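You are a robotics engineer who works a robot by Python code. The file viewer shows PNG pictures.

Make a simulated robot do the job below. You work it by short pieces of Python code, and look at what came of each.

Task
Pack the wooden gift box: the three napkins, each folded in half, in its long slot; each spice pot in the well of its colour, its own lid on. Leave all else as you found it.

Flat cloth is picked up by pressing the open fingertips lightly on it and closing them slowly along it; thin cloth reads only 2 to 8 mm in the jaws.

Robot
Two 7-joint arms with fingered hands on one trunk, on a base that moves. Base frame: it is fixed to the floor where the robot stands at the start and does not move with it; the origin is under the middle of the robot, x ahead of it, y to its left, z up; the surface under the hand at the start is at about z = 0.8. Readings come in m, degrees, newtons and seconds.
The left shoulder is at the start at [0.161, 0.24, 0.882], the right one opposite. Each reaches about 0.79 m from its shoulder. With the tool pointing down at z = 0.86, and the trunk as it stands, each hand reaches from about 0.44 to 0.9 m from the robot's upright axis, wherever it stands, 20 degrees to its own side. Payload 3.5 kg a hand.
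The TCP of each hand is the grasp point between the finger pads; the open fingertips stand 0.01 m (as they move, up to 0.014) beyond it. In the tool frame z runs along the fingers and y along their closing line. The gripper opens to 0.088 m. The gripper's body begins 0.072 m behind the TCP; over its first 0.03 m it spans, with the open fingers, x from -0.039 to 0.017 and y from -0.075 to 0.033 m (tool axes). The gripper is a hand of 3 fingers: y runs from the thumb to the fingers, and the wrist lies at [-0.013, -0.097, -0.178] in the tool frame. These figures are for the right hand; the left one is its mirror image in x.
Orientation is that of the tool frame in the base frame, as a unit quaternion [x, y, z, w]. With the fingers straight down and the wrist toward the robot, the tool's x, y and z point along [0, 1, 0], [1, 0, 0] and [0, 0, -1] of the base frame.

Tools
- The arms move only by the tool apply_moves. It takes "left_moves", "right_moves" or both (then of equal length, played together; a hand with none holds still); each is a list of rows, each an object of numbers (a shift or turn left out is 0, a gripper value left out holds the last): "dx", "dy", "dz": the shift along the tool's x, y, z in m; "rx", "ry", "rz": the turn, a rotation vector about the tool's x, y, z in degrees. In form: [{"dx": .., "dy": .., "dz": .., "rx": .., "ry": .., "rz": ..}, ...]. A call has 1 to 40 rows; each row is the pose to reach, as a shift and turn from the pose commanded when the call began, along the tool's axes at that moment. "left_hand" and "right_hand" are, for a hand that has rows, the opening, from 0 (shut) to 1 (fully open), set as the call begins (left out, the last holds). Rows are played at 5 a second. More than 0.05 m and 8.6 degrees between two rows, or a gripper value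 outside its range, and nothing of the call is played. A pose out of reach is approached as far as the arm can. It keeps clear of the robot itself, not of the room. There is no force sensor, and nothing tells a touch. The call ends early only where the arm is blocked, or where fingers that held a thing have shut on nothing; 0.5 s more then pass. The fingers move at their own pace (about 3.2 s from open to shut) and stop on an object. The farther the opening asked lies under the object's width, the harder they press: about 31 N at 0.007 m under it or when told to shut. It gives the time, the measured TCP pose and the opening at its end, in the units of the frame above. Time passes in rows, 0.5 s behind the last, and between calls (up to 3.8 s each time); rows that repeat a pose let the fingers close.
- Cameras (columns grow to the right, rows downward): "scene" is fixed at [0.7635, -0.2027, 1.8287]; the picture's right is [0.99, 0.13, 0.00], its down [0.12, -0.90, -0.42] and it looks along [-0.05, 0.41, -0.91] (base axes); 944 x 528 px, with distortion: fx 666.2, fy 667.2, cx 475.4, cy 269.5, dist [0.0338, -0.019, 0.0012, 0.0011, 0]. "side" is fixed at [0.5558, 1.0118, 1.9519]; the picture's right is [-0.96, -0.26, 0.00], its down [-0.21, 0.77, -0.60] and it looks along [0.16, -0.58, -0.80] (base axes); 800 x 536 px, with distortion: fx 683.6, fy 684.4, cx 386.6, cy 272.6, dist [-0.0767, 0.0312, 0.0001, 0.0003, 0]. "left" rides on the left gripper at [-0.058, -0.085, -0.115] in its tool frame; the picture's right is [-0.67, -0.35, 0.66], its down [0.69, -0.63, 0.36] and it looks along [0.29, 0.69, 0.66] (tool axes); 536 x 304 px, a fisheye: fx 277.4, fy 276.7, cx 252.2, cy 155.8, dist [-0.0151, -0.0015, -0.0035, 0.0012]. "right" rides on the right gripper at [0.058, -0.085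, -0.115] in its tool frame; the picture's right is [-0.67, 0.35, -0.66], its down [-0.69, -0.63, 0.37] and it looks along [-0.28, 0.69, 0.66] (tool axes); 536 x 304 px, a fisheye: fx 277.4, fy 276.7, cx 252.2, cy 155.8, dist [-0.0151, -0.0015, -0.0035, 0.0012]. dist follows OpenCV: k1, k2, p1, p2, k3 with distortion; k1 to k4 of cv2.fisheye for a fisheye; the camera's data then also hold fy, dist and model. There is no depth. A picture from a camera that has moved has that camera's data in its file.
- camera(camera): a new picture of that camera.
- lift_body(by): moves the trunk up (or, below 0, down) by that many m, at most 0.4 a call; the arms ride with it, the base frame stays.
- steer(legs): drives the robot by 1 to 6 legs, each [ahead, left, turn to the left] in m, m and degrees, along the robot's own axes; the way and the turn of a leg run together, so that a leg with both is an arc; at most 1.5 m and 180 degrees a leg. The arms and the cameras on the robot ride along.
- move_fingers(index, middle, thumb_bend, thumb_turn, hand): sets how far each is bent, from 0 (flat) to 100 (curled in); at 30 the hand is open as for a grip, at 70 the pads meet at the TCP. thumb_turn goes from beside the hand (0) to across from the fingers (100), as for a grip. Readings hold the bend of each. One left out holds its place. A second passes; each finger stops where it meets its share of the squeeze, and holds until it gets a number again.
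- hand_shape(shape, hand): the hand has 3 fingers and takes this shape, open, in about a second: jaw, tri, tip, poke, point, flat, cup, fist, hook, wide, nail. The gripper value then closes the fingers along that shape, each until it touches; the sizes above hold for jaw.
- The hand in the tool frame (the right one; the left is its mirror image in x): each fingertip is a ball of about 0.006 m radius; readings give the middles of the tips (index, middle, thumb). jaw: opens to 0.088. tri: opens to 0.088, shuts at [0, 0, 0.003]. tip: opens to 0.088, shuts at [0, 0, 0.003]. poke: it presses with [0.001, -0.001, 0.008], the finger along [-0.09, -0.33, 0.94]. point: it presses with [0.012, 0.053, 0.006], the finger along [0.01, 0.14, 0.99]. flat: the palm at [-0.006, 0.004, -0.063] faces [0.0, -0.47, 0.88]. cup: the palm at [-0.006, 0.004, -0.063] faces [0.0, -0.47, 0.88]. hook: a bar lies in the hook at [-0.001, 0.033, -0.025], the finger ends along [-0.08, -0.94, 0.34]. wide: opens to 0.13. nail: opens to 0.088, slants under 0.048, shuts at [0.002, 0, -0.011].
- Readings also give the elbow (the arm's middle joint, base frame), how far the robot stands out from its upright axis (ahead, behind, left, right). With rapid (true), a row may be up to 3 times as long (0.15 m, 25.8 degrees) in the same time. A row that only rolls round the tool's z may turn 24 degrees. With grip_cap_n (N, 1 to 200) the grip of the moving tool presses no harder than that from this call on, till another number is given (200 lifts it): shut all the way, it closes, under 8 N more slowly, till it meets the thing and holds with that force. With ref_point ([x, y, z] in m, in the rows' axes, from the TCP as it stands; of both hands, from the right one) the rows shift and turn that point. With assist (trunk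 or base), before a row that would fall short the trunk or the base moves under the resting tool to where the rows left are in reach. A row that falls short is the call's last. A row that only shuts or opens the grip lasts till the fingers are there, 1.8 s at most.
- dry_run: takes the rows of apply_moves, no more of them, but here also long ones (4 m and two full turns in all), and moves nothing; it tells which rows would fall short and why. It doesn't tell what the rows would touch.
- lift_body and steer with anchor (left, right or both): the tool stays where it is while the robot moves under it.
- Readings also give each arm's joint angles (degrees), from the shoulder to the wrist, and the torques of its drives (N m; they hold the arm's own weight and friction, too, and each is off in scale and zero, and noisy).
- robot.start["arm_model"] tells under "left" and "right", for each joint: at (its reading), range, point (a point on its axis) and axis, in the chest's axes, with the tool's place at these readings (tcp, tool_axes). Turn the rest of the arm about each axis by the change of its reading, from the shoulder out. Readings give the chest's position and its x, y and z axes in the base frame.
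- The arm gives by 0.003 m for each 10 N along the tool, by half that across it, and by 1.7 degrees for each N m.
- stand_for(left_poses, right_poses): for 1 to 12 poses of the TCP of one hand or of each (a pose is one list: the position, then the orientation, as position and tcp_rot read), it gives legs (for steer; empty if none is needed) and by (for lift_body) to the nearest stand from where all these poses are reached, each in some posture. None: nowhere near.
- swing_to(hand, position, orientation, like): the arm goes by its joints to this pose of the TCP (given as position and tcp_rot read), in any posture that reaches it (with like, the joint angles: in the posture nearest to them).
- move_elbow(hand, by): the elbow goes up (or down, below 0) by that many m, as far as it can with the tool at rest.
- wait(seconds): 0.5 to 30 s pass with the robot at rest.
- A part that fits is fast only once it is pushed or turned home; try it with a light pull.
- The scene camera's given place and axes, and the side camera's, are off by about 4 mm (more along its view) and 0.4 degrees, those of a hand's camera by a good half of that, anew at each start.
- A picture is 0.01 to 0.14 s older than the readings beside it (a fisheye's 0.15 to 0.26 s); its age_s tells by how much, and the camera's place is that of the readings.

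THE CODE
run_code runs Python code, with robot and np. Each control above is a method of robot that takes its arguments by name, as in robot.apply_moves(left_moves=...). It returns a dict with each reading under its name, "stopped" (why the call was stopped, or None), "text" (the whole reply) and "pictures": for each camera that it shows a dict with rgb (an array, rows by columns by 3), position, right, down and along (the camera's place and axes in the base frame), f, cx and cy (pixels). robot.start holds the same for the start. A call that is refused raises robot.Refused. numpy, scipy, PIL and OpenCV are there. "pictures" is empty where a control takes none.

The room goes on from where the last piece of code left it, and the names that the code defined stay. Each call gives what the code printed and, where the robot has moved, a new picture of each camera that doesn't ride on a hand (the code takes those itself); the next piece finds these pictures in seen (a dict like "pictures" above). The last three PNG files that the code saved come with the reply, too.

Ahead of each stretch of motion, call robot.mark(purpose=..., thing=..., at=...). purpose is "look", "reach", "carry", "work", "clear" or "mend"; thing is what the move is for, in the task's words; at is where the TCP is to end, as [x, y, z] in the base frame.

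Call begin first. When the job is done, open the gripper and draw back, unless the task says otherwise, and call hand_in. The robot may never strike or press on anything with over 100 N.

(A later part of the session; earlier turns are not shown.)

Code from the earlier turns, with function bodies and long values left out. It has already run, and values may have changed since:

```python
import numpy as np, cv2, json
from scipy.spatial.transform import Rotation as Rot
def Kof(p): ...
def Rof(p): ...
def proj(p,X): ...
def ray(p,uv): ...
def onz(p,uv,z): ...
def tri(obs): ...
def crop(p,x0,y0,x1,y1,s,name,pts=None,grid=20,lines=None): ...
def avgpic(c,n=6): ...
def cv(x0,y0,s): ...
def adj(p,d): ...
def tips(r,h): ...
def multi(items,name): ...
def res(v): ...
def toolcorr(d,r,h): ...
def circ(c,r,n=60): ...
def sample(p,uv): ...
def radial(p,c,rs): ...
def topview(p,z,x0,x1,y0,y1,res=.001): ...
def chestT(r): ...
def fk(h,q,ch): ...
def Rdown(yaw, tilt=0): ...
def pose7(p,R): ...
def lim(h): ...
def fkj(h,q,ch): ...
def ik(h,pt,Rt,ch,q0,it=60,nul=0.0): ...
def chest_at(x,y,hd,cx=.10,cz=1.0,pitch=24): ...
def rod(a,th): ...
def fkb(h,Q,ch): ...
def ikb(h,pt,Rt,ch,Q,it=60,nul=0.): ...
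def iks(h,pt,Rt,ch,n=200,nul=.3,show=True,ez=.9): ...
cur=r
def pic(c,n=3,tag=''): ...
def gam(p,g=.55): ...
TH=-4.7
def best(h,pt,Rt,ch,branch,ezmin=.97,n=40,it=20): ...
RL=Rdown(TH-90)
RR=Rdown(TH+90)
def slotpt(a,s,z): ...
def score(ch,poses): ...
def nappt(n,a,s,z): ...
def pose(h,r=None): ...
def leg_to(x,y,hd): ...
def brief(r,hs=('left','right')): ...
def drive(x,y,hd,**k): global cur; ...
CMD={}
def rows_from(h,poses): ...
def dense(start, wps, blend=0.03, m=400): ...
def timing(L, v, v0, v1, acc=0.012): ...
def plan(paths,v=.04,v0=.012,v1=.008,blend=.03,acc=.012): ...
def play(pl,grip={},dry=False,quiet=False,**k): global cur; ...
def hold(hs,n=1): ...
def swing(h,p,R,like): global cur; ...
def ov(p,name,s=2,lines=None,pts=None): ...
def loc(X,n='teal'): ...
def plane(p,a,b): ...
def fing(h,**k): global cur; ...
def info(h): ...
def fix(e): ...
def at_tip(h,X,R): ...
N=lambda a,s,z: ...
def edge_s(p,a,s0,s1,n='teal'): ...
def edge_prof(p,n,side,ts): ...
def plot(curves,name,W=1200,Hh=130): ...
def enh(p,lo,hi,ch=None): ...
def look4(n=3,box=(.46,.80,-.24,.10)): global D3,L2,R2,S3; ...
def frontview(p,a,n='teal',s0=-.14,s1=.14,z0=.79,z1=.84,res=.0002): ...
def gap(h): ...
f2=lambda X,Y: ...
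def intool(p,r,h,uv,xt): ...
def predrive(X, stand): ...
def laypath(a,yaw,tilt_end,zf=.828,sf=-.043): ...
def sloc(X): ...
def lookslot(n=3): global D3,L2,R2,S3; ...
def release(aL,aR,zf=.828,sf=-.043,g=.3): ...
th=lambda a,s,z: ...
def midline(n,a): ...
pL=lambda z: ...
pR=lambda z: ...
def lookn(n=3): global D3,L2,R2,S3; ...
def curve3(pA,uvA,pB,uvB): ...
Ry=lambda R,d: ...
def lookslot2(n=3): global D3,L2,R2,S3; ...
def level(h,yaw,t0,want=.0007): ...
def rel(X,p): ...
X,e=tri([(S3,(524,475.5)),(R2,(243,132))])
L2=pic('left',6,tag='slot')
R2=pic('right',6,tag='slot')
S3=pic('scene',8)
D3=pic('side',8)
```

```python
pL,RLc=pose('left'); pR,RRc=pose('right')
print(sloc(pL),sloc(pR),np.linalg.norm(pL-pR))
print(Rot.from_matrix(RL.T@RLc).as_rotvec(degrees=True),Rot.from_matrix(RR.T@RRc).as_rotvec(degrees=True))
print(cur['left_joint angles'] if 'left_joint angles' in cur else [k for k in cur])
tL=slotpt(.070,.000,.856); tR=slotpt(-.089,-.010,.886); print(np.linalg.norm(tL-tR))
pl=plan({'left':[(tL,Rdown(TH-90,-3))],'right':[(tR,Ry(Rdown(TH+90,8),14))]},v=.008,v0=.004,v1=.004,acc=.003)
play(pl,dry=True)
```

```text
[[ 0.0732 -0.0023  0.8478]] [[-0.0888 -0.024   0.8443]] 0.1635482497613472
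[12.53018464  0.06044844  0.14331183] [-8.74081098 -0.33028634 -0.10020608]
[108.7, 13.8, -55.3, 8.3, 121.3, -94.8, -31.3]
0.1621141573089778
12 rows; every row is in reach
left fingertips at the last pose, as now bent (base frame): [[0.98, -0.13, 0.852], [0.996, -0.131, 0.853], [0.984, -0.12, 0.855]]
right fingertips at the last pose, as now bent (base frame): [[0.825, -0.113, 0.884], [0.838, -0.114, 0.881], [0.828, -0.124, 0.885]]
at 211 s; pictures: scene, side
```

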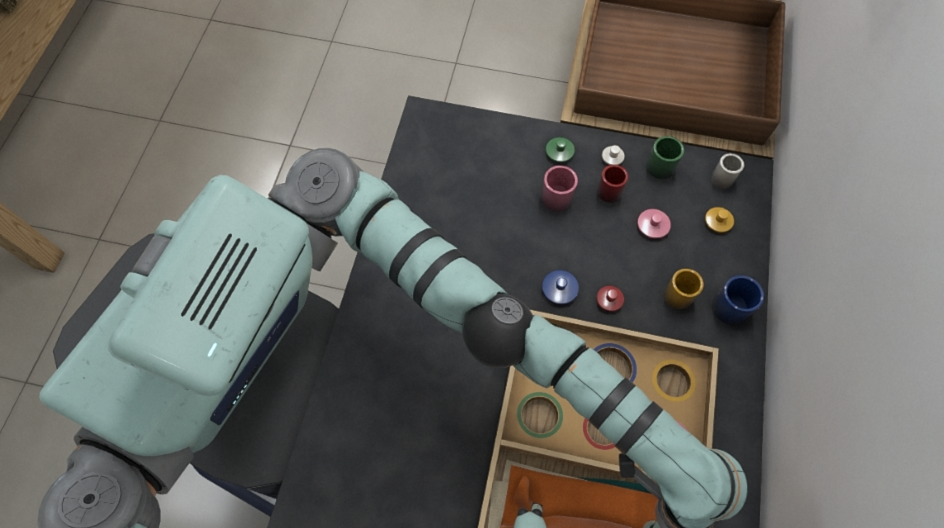

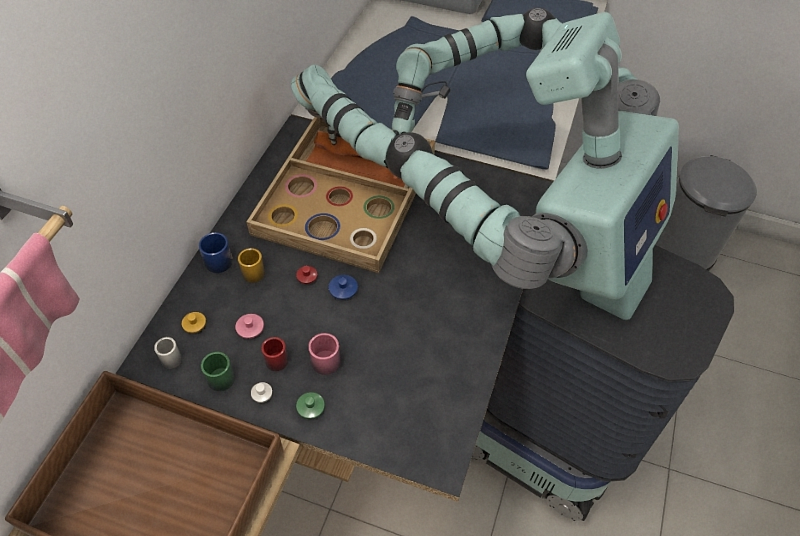

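```python
robot.mark(purpose='mend',thing='orange napkin',at=tR.tolist())
play(pl)
lookslot2()
multi([(gam(L2,.8),380,0,536,130,5),(gam(R2,.8),140,80,300,240,4),(gam(S3,.8),490,450,580,528,6)],'c.png')
```

```text
t 214.3 stopped None base [0.313, 0.072, -20.0] chest [0.3732, 0.048, 1.0279]
  left [ 0.9867 -0.1232  0.8562] yaw -94.7 z [ 0.008  0.056 -0.998] open 0.0 bend [66.0, 69.0, 73.0, 100.0] q [96.6, 28.1, -46.5, 41.9, 116.5, -90.7, -19.3] elb [0.796, 0.163, 1.004]
  right [ 0.8298 -0.1214  0.8866] yaw 85.3 z [-0.235  0.148 -0.961] open 0.0 bend [67.0, 68.0, 72.0, 100.0] q [111.2, 40.5, -89.3, 65.4, -54.5, 86.6, 89.2] elb [0.604, -0.345, 1.079]
at 214 s; pictures: scene, side, a.png, b.png, c.png
```

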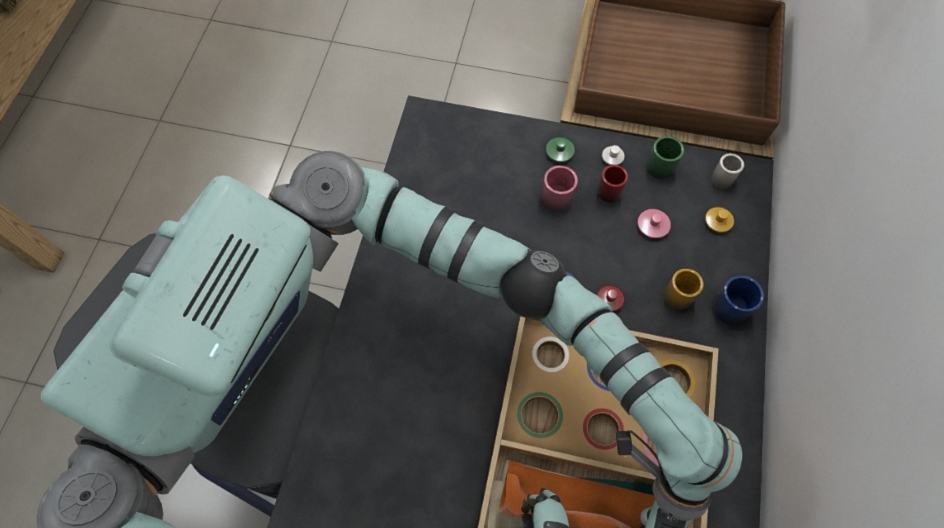

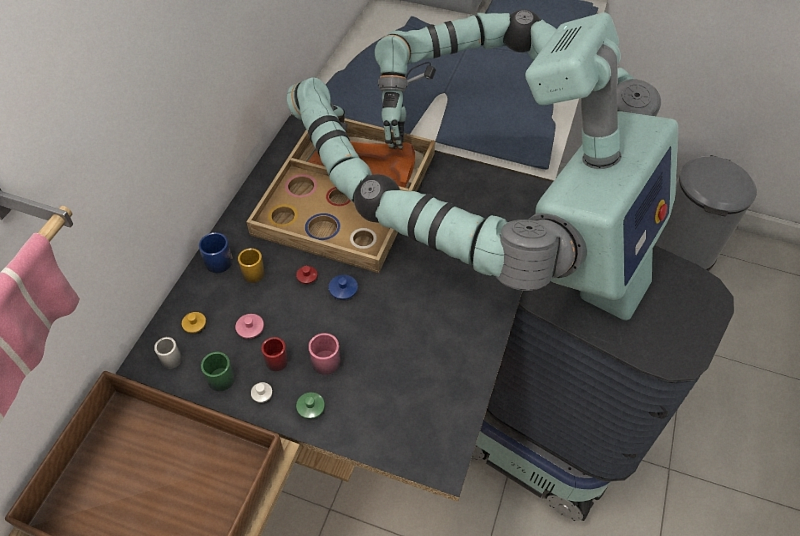

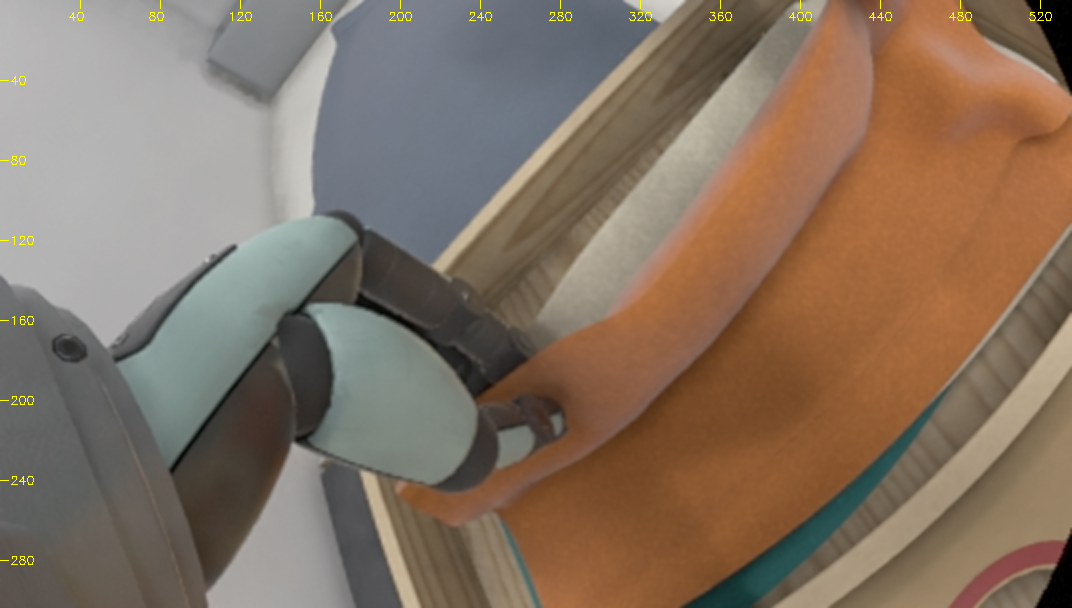

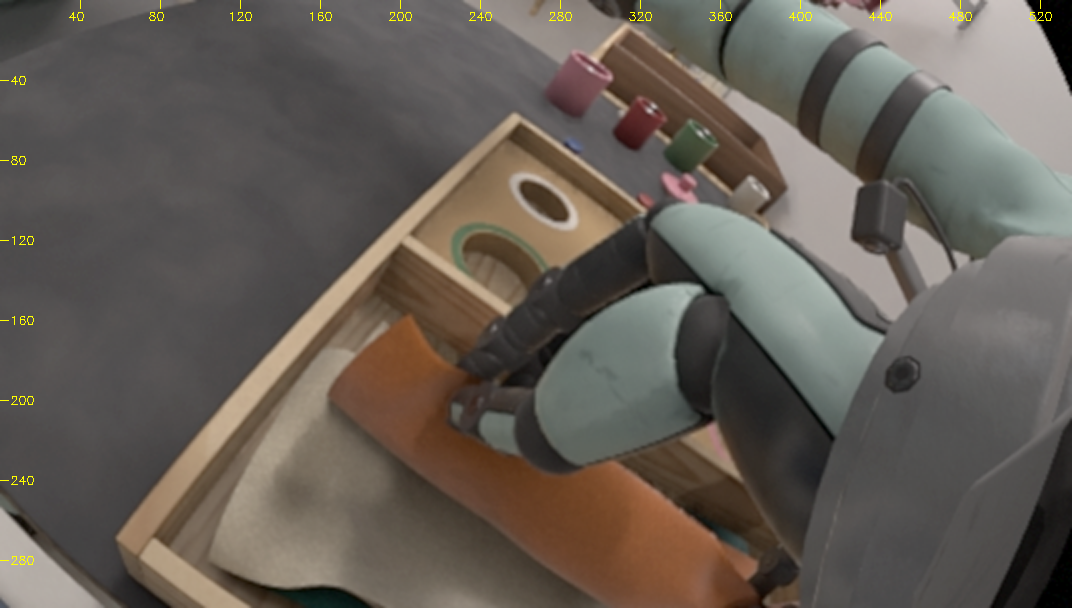

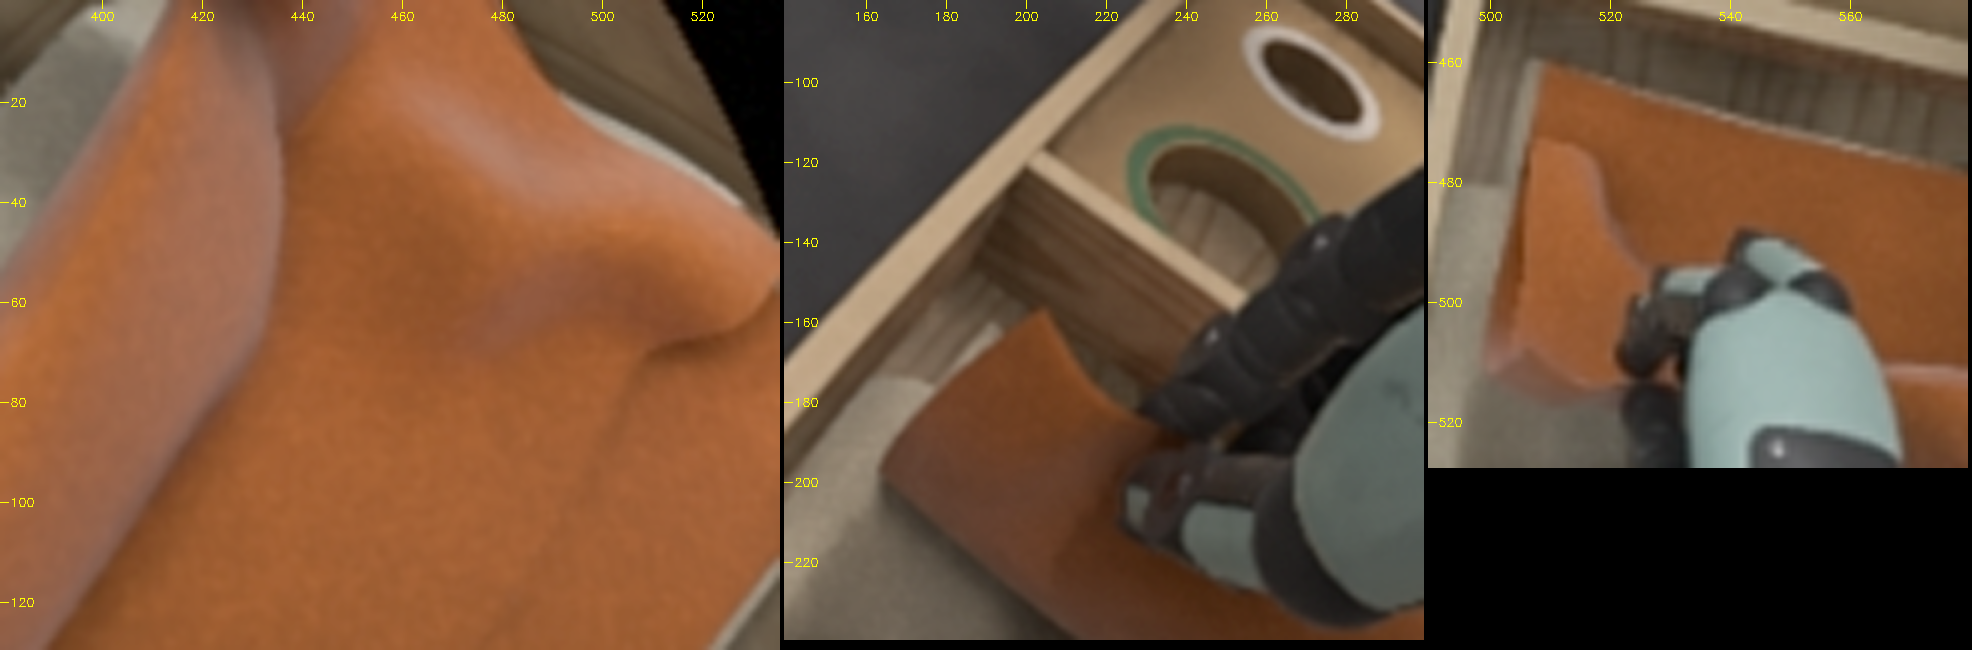

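```python
S3=pic('scene',8);D3=pic('side',8)
multi([(gam(S3,.8),490,450,670,528,6),(gam(D3,.8),360,130,430,200,11)],'a.png')
for uv in [(508,460),(508,473),(516,476),(580,478)]:
    print(uv,[sloc(onz(S3,uv,z))[0].tolist() for z in (.818,.83,.845)])
print([sloc(onz(L2,uv,.819))[0].tolist() for uv in [(507,70),(495,100),(476,130),(440,170),(400,215),(360,250),(320,280),(536,115),(470,197),(400,262),(342,303)]])
```

```text
(508, 460) [[-0.1282, 0.0661, 0.818], [-0.1284, 0.0642, 0.83], [-0.1287, 0.0619, 0.845]]
(508, 473) [[-0.1248, 0.0482, 0.818], [-0.125, 0.0465, 0.83], [-0.1253, 0.0444, 0.845]]
(516, 476) [[-0.1126, 0.0466, 0.818], [-0.113, 0.0449, 0.83], [-0.1135, 0.0429, 0.845]]
(580, 478) [[-0.0216, 0.0637, 0.818], [-0.0231, 0.0619, 0.83], [-0.025, 0.0596, 0.845]]
[[-0.1012, 0.0342, 0.819], [-0.0765, 0.0392, 0.819], [-0.0521, 0.0414, 0.819], [-0.0188, 0.041, 0.819], [0.0156, 0.0437, 0.819], [0.0463, 0.0443, 0.819], [0.0776, 0.0445, 0.819], [-0.0883, 0.0666, 0.819], [-0.0212, 0.065, 0.819], [0.0313, 0.0651, 0.819], [0.0729, 0.0649, 0.819]]
at 214 s; pictures: a.png
```

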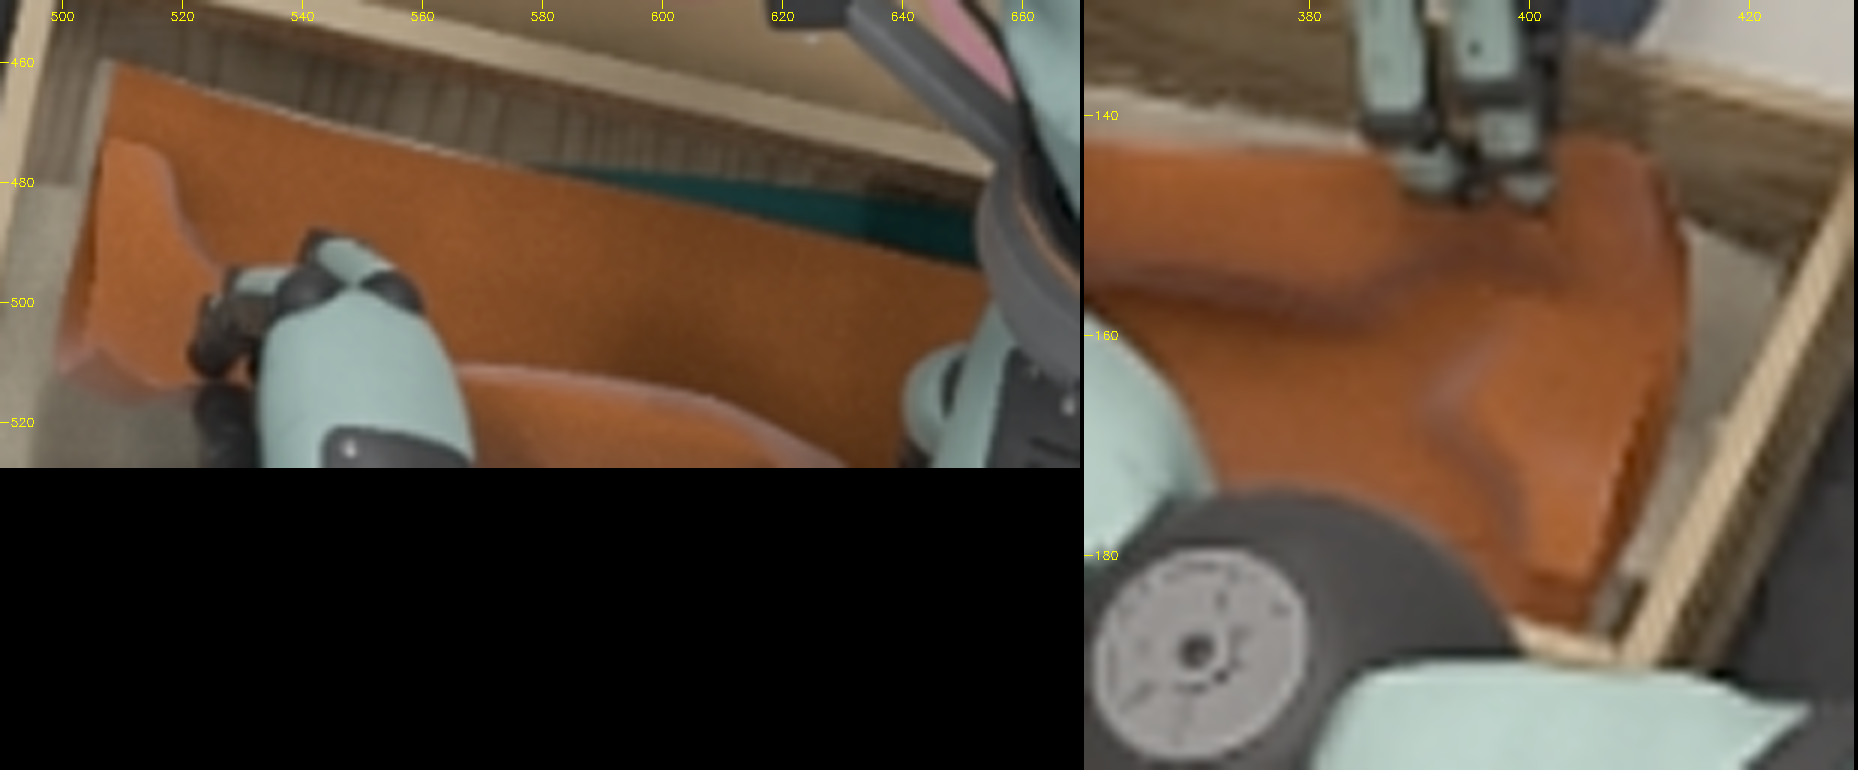

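```python
fL=slotpt(.070,-.008,.839); fR=slotpt(-.089,-.030,.839)
pl=plan({'left':[(slotpt(.070,.002,.847),Rdown(TH-90,-3)),(fL,Rdown(TH-90,0))],'right':[(slotpt(-.089,-.013,.856),Ry(Rdown(TH+90,10),14)),(fR,Ry(Rdown(TH+90,8),10))]},v=.008,v0=.004,v1=.003,acc=.003,blend=.01)
r=play(pl,dry=True)
if 'every row' in r['text']:
    robot.mark(purpose='work',thing='orange napkin',at=fR.tolist())
    play(pl)
    lookslot2()
    multi([(gam(S3,.8),490,450,670,528,6),(gam(D3,.8),300,120,430,200,6)],'c.png')
```

```text
9 rows; every row is in reach
left fingertips at the last pose, as now bent (base frame): [[0.98, -0.139, 0.835], [0.996, -0.139, 0.836], [0.983, -0.128, 0.838]]
right fingertips at the last pose, as now bent (base frame): [[0.823, -0.133, 0.837], [0.837, -0.134, 0.835], [0.827, -0.144, 0.838]]
t 216.5 stopped None base [0.313, 0.072, -20.0] chest [0.373, 0.048, 1.0279]
  left [ 0.986  -0.1314  0.8393] yaw -94.8 z [ 0.004  0.004 -1.   ] open 0.0 bend [66.0, 69.0, 73.0, 100.0] q [94.2, 27.2, -45.2, 42.0, 115.3, -86.7, -22.6] elb [0.795, 0.163, 0.991]
  right [ 0.828 -0.141  0.839] yaw 85.0 z [-0.167  0.149 -0.974] open 0.0 bend [67.0, 68.0, 72.0, 100.0] q [105.9, 43.5, -89.2, 69.7, -55.3, 78.8, 87.6] elb [0.594, -0.365, 1.056]
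at 216 s; pictures: scene, side, a.png, b.png, c.png
```

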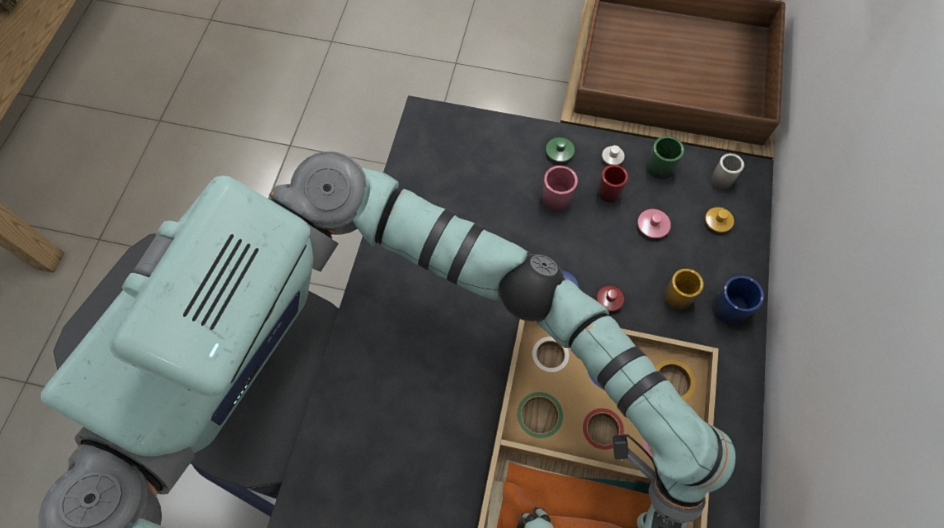

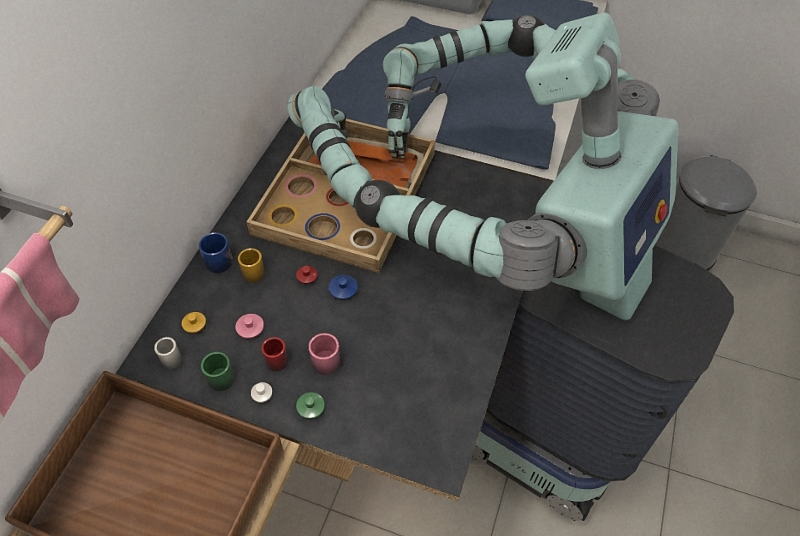

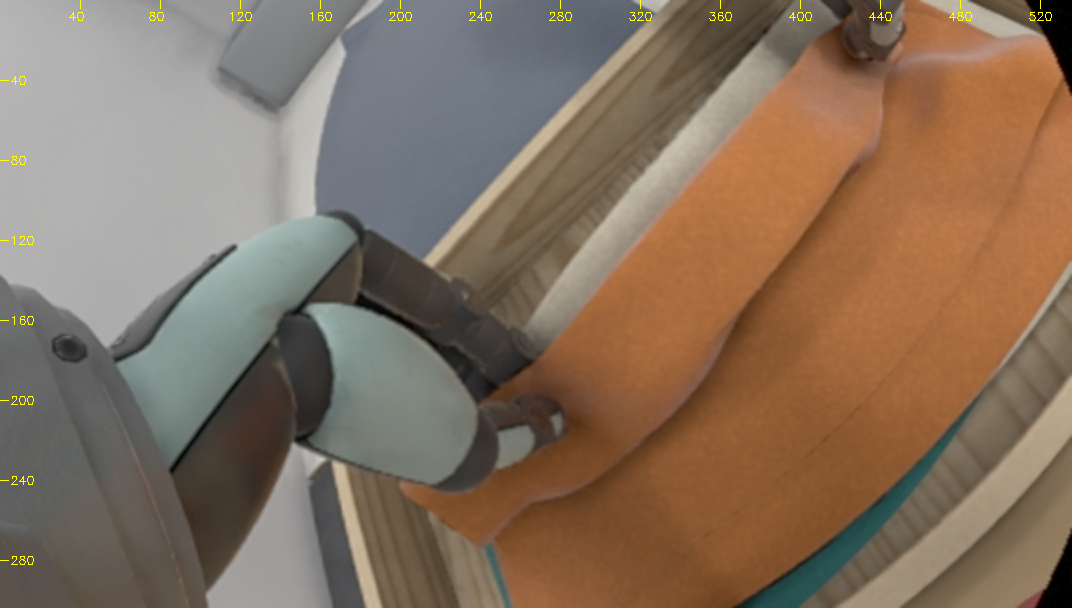

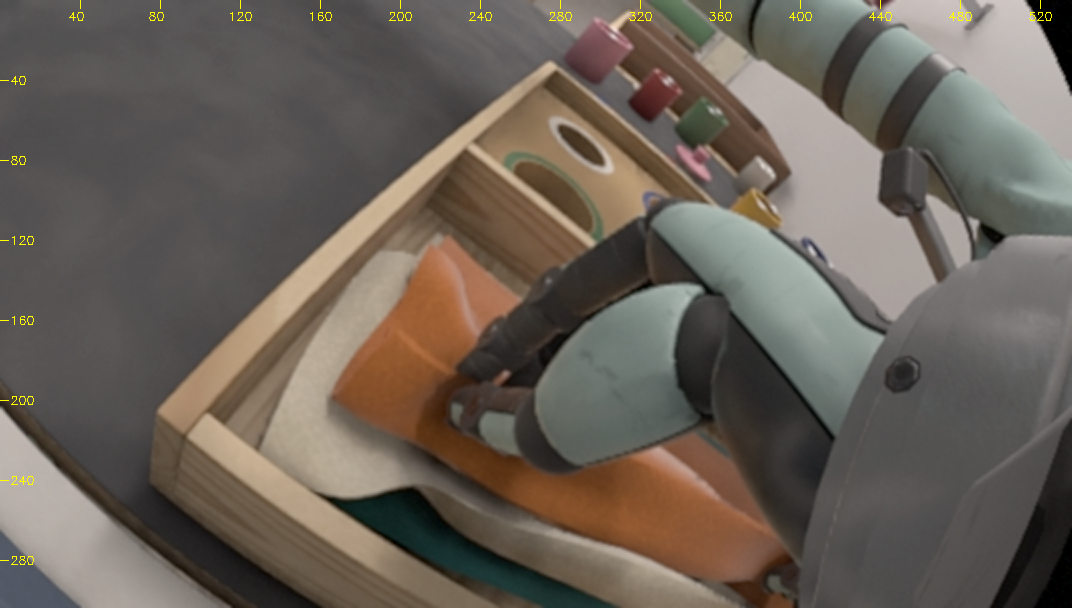

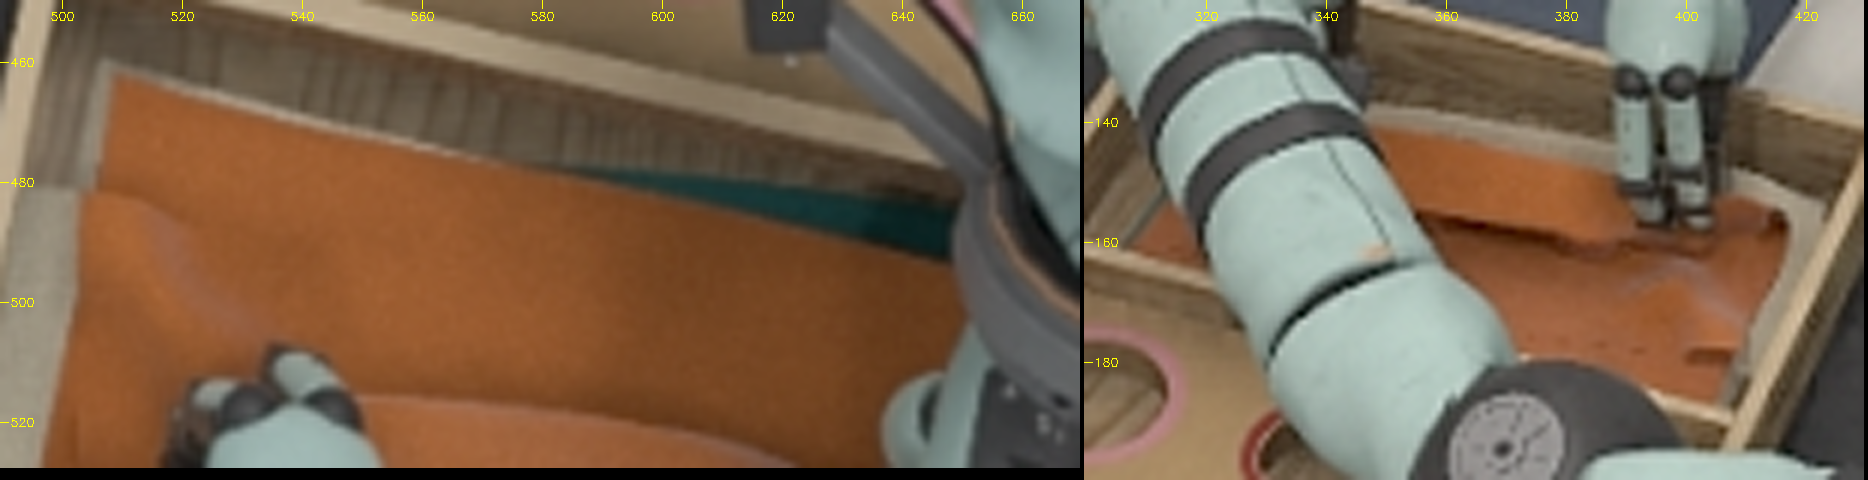

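```python
print('top edge',[sloc(onz(L2,uv,.819))[0].tolist() for uv in [(530,42),(515,75),(500,108),(470,150),(430,200),(395,235),(365,258)]])
print('bot edge',[sloc(onz(L2,uv,.818))[0].tolist() for uv in [(536,130),(490,197),(430,255),(370,302)]])
print('scene',[sloc(onz(S3,uv,.82))[0].tolist() for uv in [(508,462),(503,482),(555,486)]])
belL=[(440,70),(420,100),(390,137),(365,163),(345,195),(320,218),(290,242),(260,252),(243,271)]
for uv in [(560,516),(580,518),(600,521),(618,526)]:
    print('belly',uv,[sloc(onz(S3,uv,z))[0].tolist() for z in (.825,.835,.845)])
for uv in belL: print('bellyL',uv,[sloc(onz(L2,uv,z))[0].tolist() for z in (.825,.835,.845)])
for uv in [(400,30),(360,75),(320,120),(280,165),(203,243)]: print('foldL',uv,[sloc(onz(L2,uv,z))[0].tolist() for z in (.825,.835,.845)])
for uv in [(168,198),(200,220),(250,250),(300,275),(350,288)]: print('foldR',uv,[sloc(onz(R2,uv,z))[0].tolist() for z in (.825,.835,.845)])
```

```text
top edge [[-0.1181, 0.0339, 0.819], [-0.0885, 0.0367, 0.819], [-0.0642, 0.0404, 0.819], [-0.0343, 0.0418, 0.819], [-0.0017, 0.0444, 0.819], [0.0225, 0.0456, 0.819], [0.0415, 0.045, 0.819]]
bot edge [[-0.0693, 0.0639, 0.818], [-0.0251, 0.0657, 0.818], [0.0147, 0.0652, 0.818], [0.0517, 0.0658, 0.818]]
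scene [[-0.1277, 0.063, 0.82], [-0.1295, 0.0342, 0.82], [-0.0554, 0.0448, 0.82]]
belly (560, 516) [[-0.0426, 0.0061, 0.825], [-0.0436, 0.0051, 0.835], [-0.0446, 0.0041, 0.845]]
belly (580, 518) [[-0.0148, 0.0095, 0.825], [-0.0161, 0.0085, 0.835], [-0.0174, 0.0075, 0.845]]
belly (600, 521) [[0.0131, 0.0117, 0.825], [0.0115, 0.0107, 0.835], [0.0099, 0.0096, 0.845]]
belly (618, 526) [[0.0384, 0.0107, 0.825], [0.0366, 0.0097, 0.835], [0.0348, 0.0086, 0.845]]
bellyL (440, 70) [[-0.0582, 0.0006, 0.825], [-0.0531, 0.0065, 0.835], [-0.048, 0.0125, 0.845]]
bellyL (420, 100) [[-0.0355, 0.0038, 0.825], [-0.0321, 0.0095, 0.835], [-0.0288, 0.0151, 0.845]]
bellyL (390, 137) [[-0.0085, 0.006, 0.825], [-0.0072, 0.0115, 0.835], [-0.0059, 0.0171, 0.845]]
bellyL (365, 163) [[0.011, 0.0066, 0.825], [0.0108, 0.012, 0.835], [0.0106, 0.0175, 0.845]]
bellyL (345, 195) [[0.03, 0.0125, 0.825], [0.0284, 0.0175, 0.835], [0.0268, 0.0226, 0.845]]
bellyL (320, 218) [[0.0485, 0.013, 0.825], [0.0455, 0.018, 0.835], [0.0424, 0.023, 0.845]]
bellyL (290, 242) [[0.0711, 0.0127, 0.825], [0.0663, 0.0177, 0.835], [0.0616, 0.0227, 0.845]]
bellyL (260, 252) [[0.0922, 0.0053, 0.825], [0.0858, 0.0109, 0.835], [0.0794, 0.0165, 0.845]]
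bellyL (243, 271) [[0.1098, 0.0087, 0.825], [0.1021, 0.0141, 0.835], [0.0944, 0.0194, 0.845]]
foldL (400, 30) [[-0.0693, -0.042, 0.825], [-0.0634, -0.0328, 0.835], [-0.0575, -0.0237, 0.845]]
foldL (360, 75) [[-0.0257, -0.0401, 0.825], [-0.0231, -0.031, 0.835], [-0.0205, -0.022, 0.845]]
foldL (320, 120) [[0.0133, -0.0376, 0.825], [0.013, -0.0287, 0.835], [0.0126, -0.0199, 0.845]]
foldL (280, 165) [[0.0517, -0.0344, 0.825], [0.0484, -0.0258, 0.835], [0.0451, -0.0172, 0.845]]
foldL (203, 243) [[0.1359, -0.0309, 0.825], [0.1262, -0.0225, 0.835], [0.1165, -0.0142, 0.845]]
foldR (168, 198) [[-0.1239, -0.048, 0.825], [-0.1241, -0.055, 0.835], [-0.1242, -0.0619, 0.845]]
foldR (200, 220) [[-0.1024, -0.0475, 0.825], [-0.1043, -0.0545, 0.835], [-0.1062, -0.0614, 0.845]]
foldR (250, 250) [[-0.0677, -0.0455, 0.825], [-0.0723, -0.0526, 0.835], [-0.0769, -0.0598, 0.845]]
foldR (300, 275) [[-0.0277, -0.0417, 0.825], [-0.0355, -0.0491, 0.835], [-0.0433, -0.0565, 0.845]]
foldR (350, 288) [[0.0235, -0.0288, 0.825], [0.0117, -0.0372, 0.835], [-0.0001, -0.0457, 0.845]]
at 216 s; pictures: none, as the robot has not moved
```

```python
fL=slotpt(.070,-.026,.839); fR=slotpt(-.089,-.049,.839)
pl=plan({'left':[(fL,Rdown(TH-90,0))],'right':[(fR,Ry(Rdown(TH+90,2),6))]},v=.005,v0=.003,v1=.002,acc=.002,blend=.01)
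r=robot.dry_run(**{h+'_moves':rows_from(h,ps) for h,ps in pl.items()}); print(r['text'])
if 'every row' in r['text']:
    robot.mark(purpose='work',thing='orange napkin',at=fR.tolist())
    play(pl)
    lookslot2()
    multi([(gam(S3,.8),490,450,670,528,6),(gam(D3,.8),300,120,430,200,6)],'c.png')
```

```text
every row is in reach
left fingertips at the last pose, as now bent (base frame): [[0.978, -0.156, 0.835], [0.994, -0.157, 0.836], [0.982, -0.146, 0.838]]
right fingertips at the last pose, as now bent (base frame): [[0.822, -0.152, 0.836], [0.836, -0.153, 0.834], [0.825, -0.163, 0.838]]
t 219.2 stopped None base [0.313, 0.072, -20.0] chest [0.373, 0.0478, 1.0279]
  left [ 0.9849 -0.1495  0.8393] yaw -94.8 z [ 0.004  0.004 -1.   ] open 0.0 bend [66.0, 69.0, 73.0, 100.0] q [96.7, 23.3, -45.1, 35.4, 114.7, -86.1, -24.9] elb [0.788, 0.14, 0.998]
  right [ 0.8267 -0.1603  0.8398] yaw 85.3 z [-0.11   0.042 -0.993] open 0.0 bend [67.0, 68.0, 72.0, 100.0] q [108.6, 46.3, -91.6, 74.1, -59.3, 75.7, 90.7] elb [0.586, -0.373, 1.072]
at 219 s; pictures: scene, side, a.png, b.png, c.png
```

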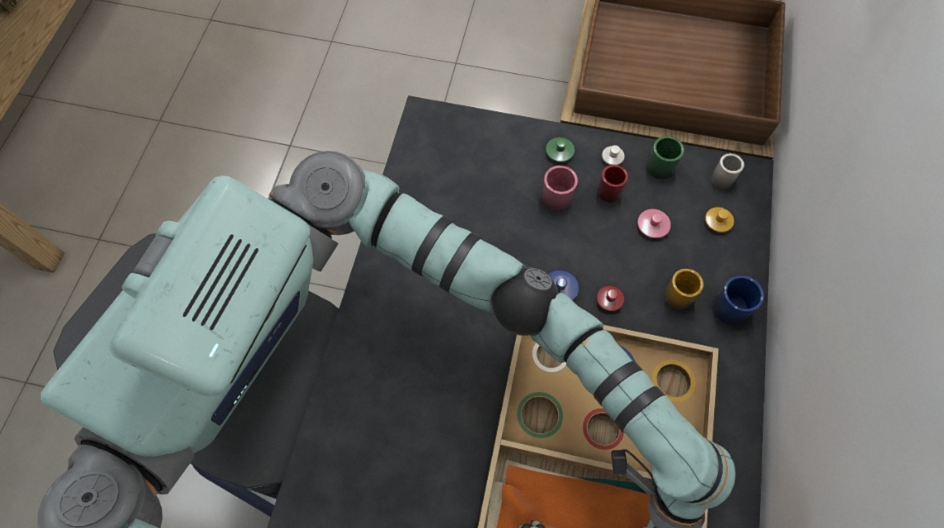

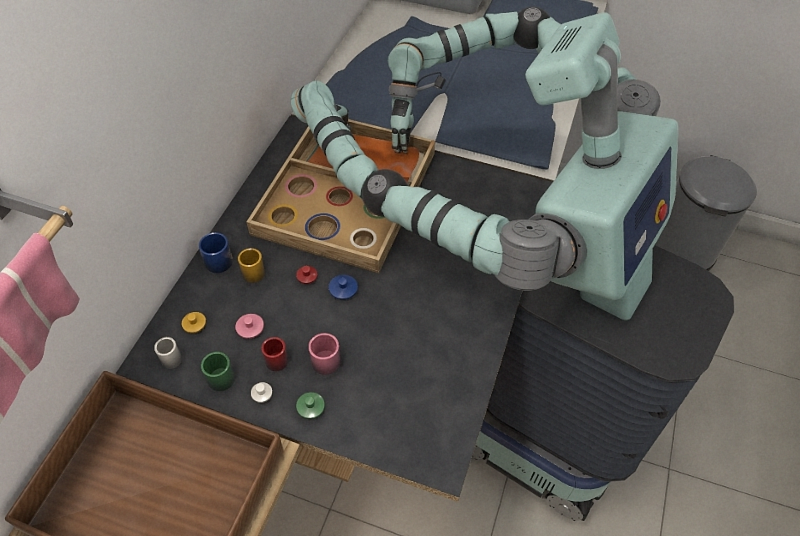

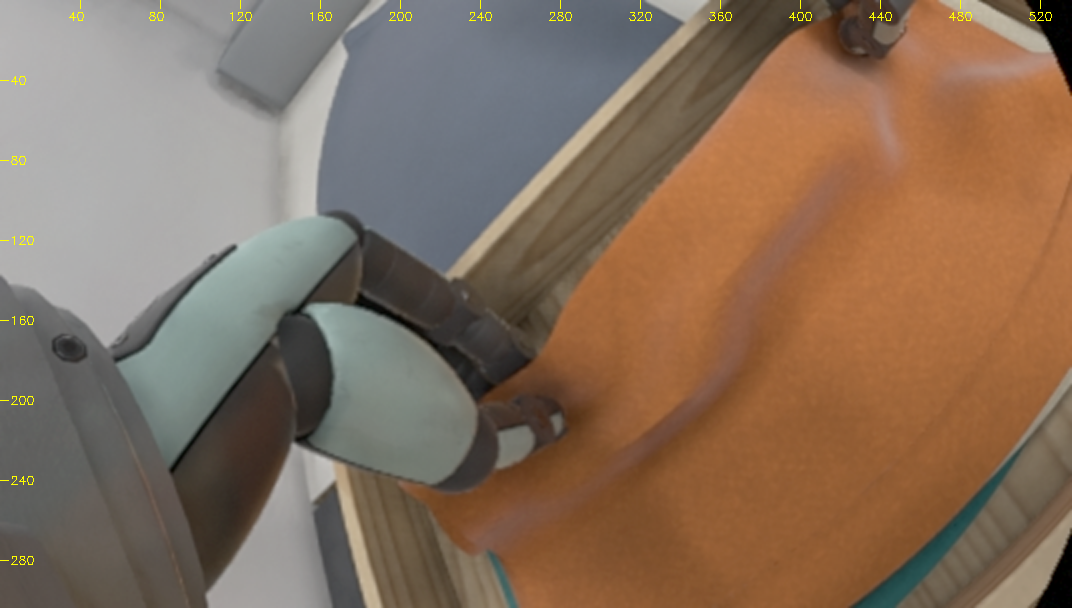

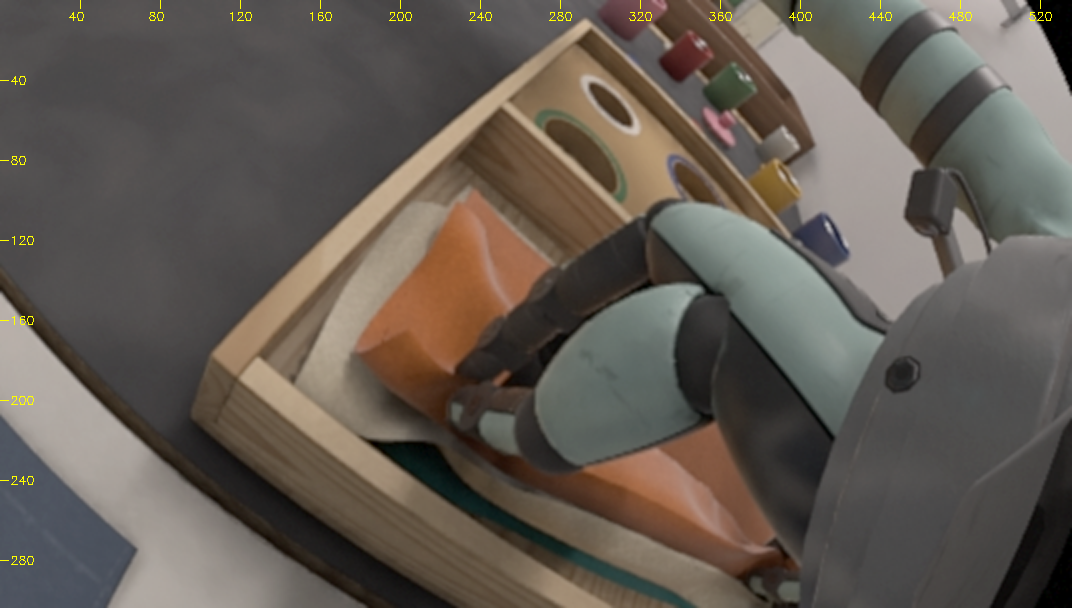

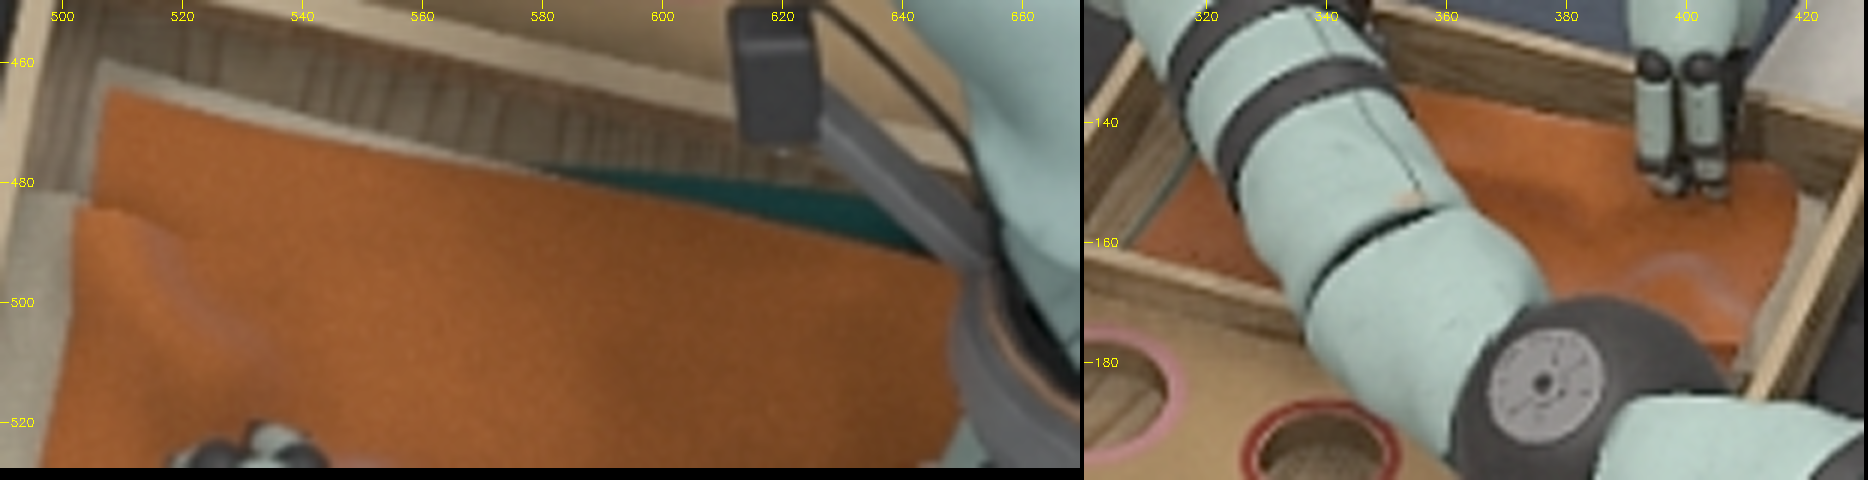

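```python
robot.mark(purpose='clear',thing='orange napkin',at=slotpt(-.089,-.02,.94).tolist())
h0=hold(['left','right'],3)
pl=plan({'left':[(slotpt(.070,-.026,.875),Rdown(TH-90,2)),(slotpt(.066,.01,.94),RL)],'right':[(slotpt(-.089,-.047,.875),Ry(Rdown(TH+90,2),5)),(slotpt(-.089,-.025,.94),RR)]},v=.025,v0=.003,v1=.01,acc=.005)
full={h:h0[h]+pl[h] for h in pl}
r=robot.dry_run(**{h+'_moves':rows_from(h,ps) for h,ps in full.items()}); print(r['text'])
if 'every row' in r['text']:
    play(full,grip={'left':.3,'right':.27})
    lookslot2()
```

```text
every row is in reach
left fingertips at the last pose, as now bent (base frame): [[0.977, -0.12, 0.936], [0.993, -0.121, 0.937], [0.981, -0.11, 0.939]]
right fingertips at the last pose, as now bent (base frame): [[0.825, -0.128, 0.936], [0.838, -0.129, 0.936], [0.828, -0.139, 0.939]]
t 223.3 stopped None base [0.3129, 0.072, -20.0] chest [0.373, 0.0481, 1.0279]
  left [ 0.9834 -0.1122  0.9399] yaw -94.4 z [-0.004  0.004 -1.   ] open 0.0264 bend [58.0, 59.0, 59.0, 100.0] q [101.3, 32.3, -42.1, 45.6, 121.8, -98.8, -11.7] elb [0.801, 0.177, 1.038]
  right [ 0.8289 -0.1361  0.9398] yaw 85.4 z [-0.008  0.    -1.   ] open 0.0261 bend [60.0, 60.0, 58.0, 100.0] q [119.6, 48.9, -89.1, 78.8, -61.0, 77.1, 98.4] elb [0.576, -0.366, 1.13]
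at 223 s; pictures: scene, side, a.png, b.png, c.png
```

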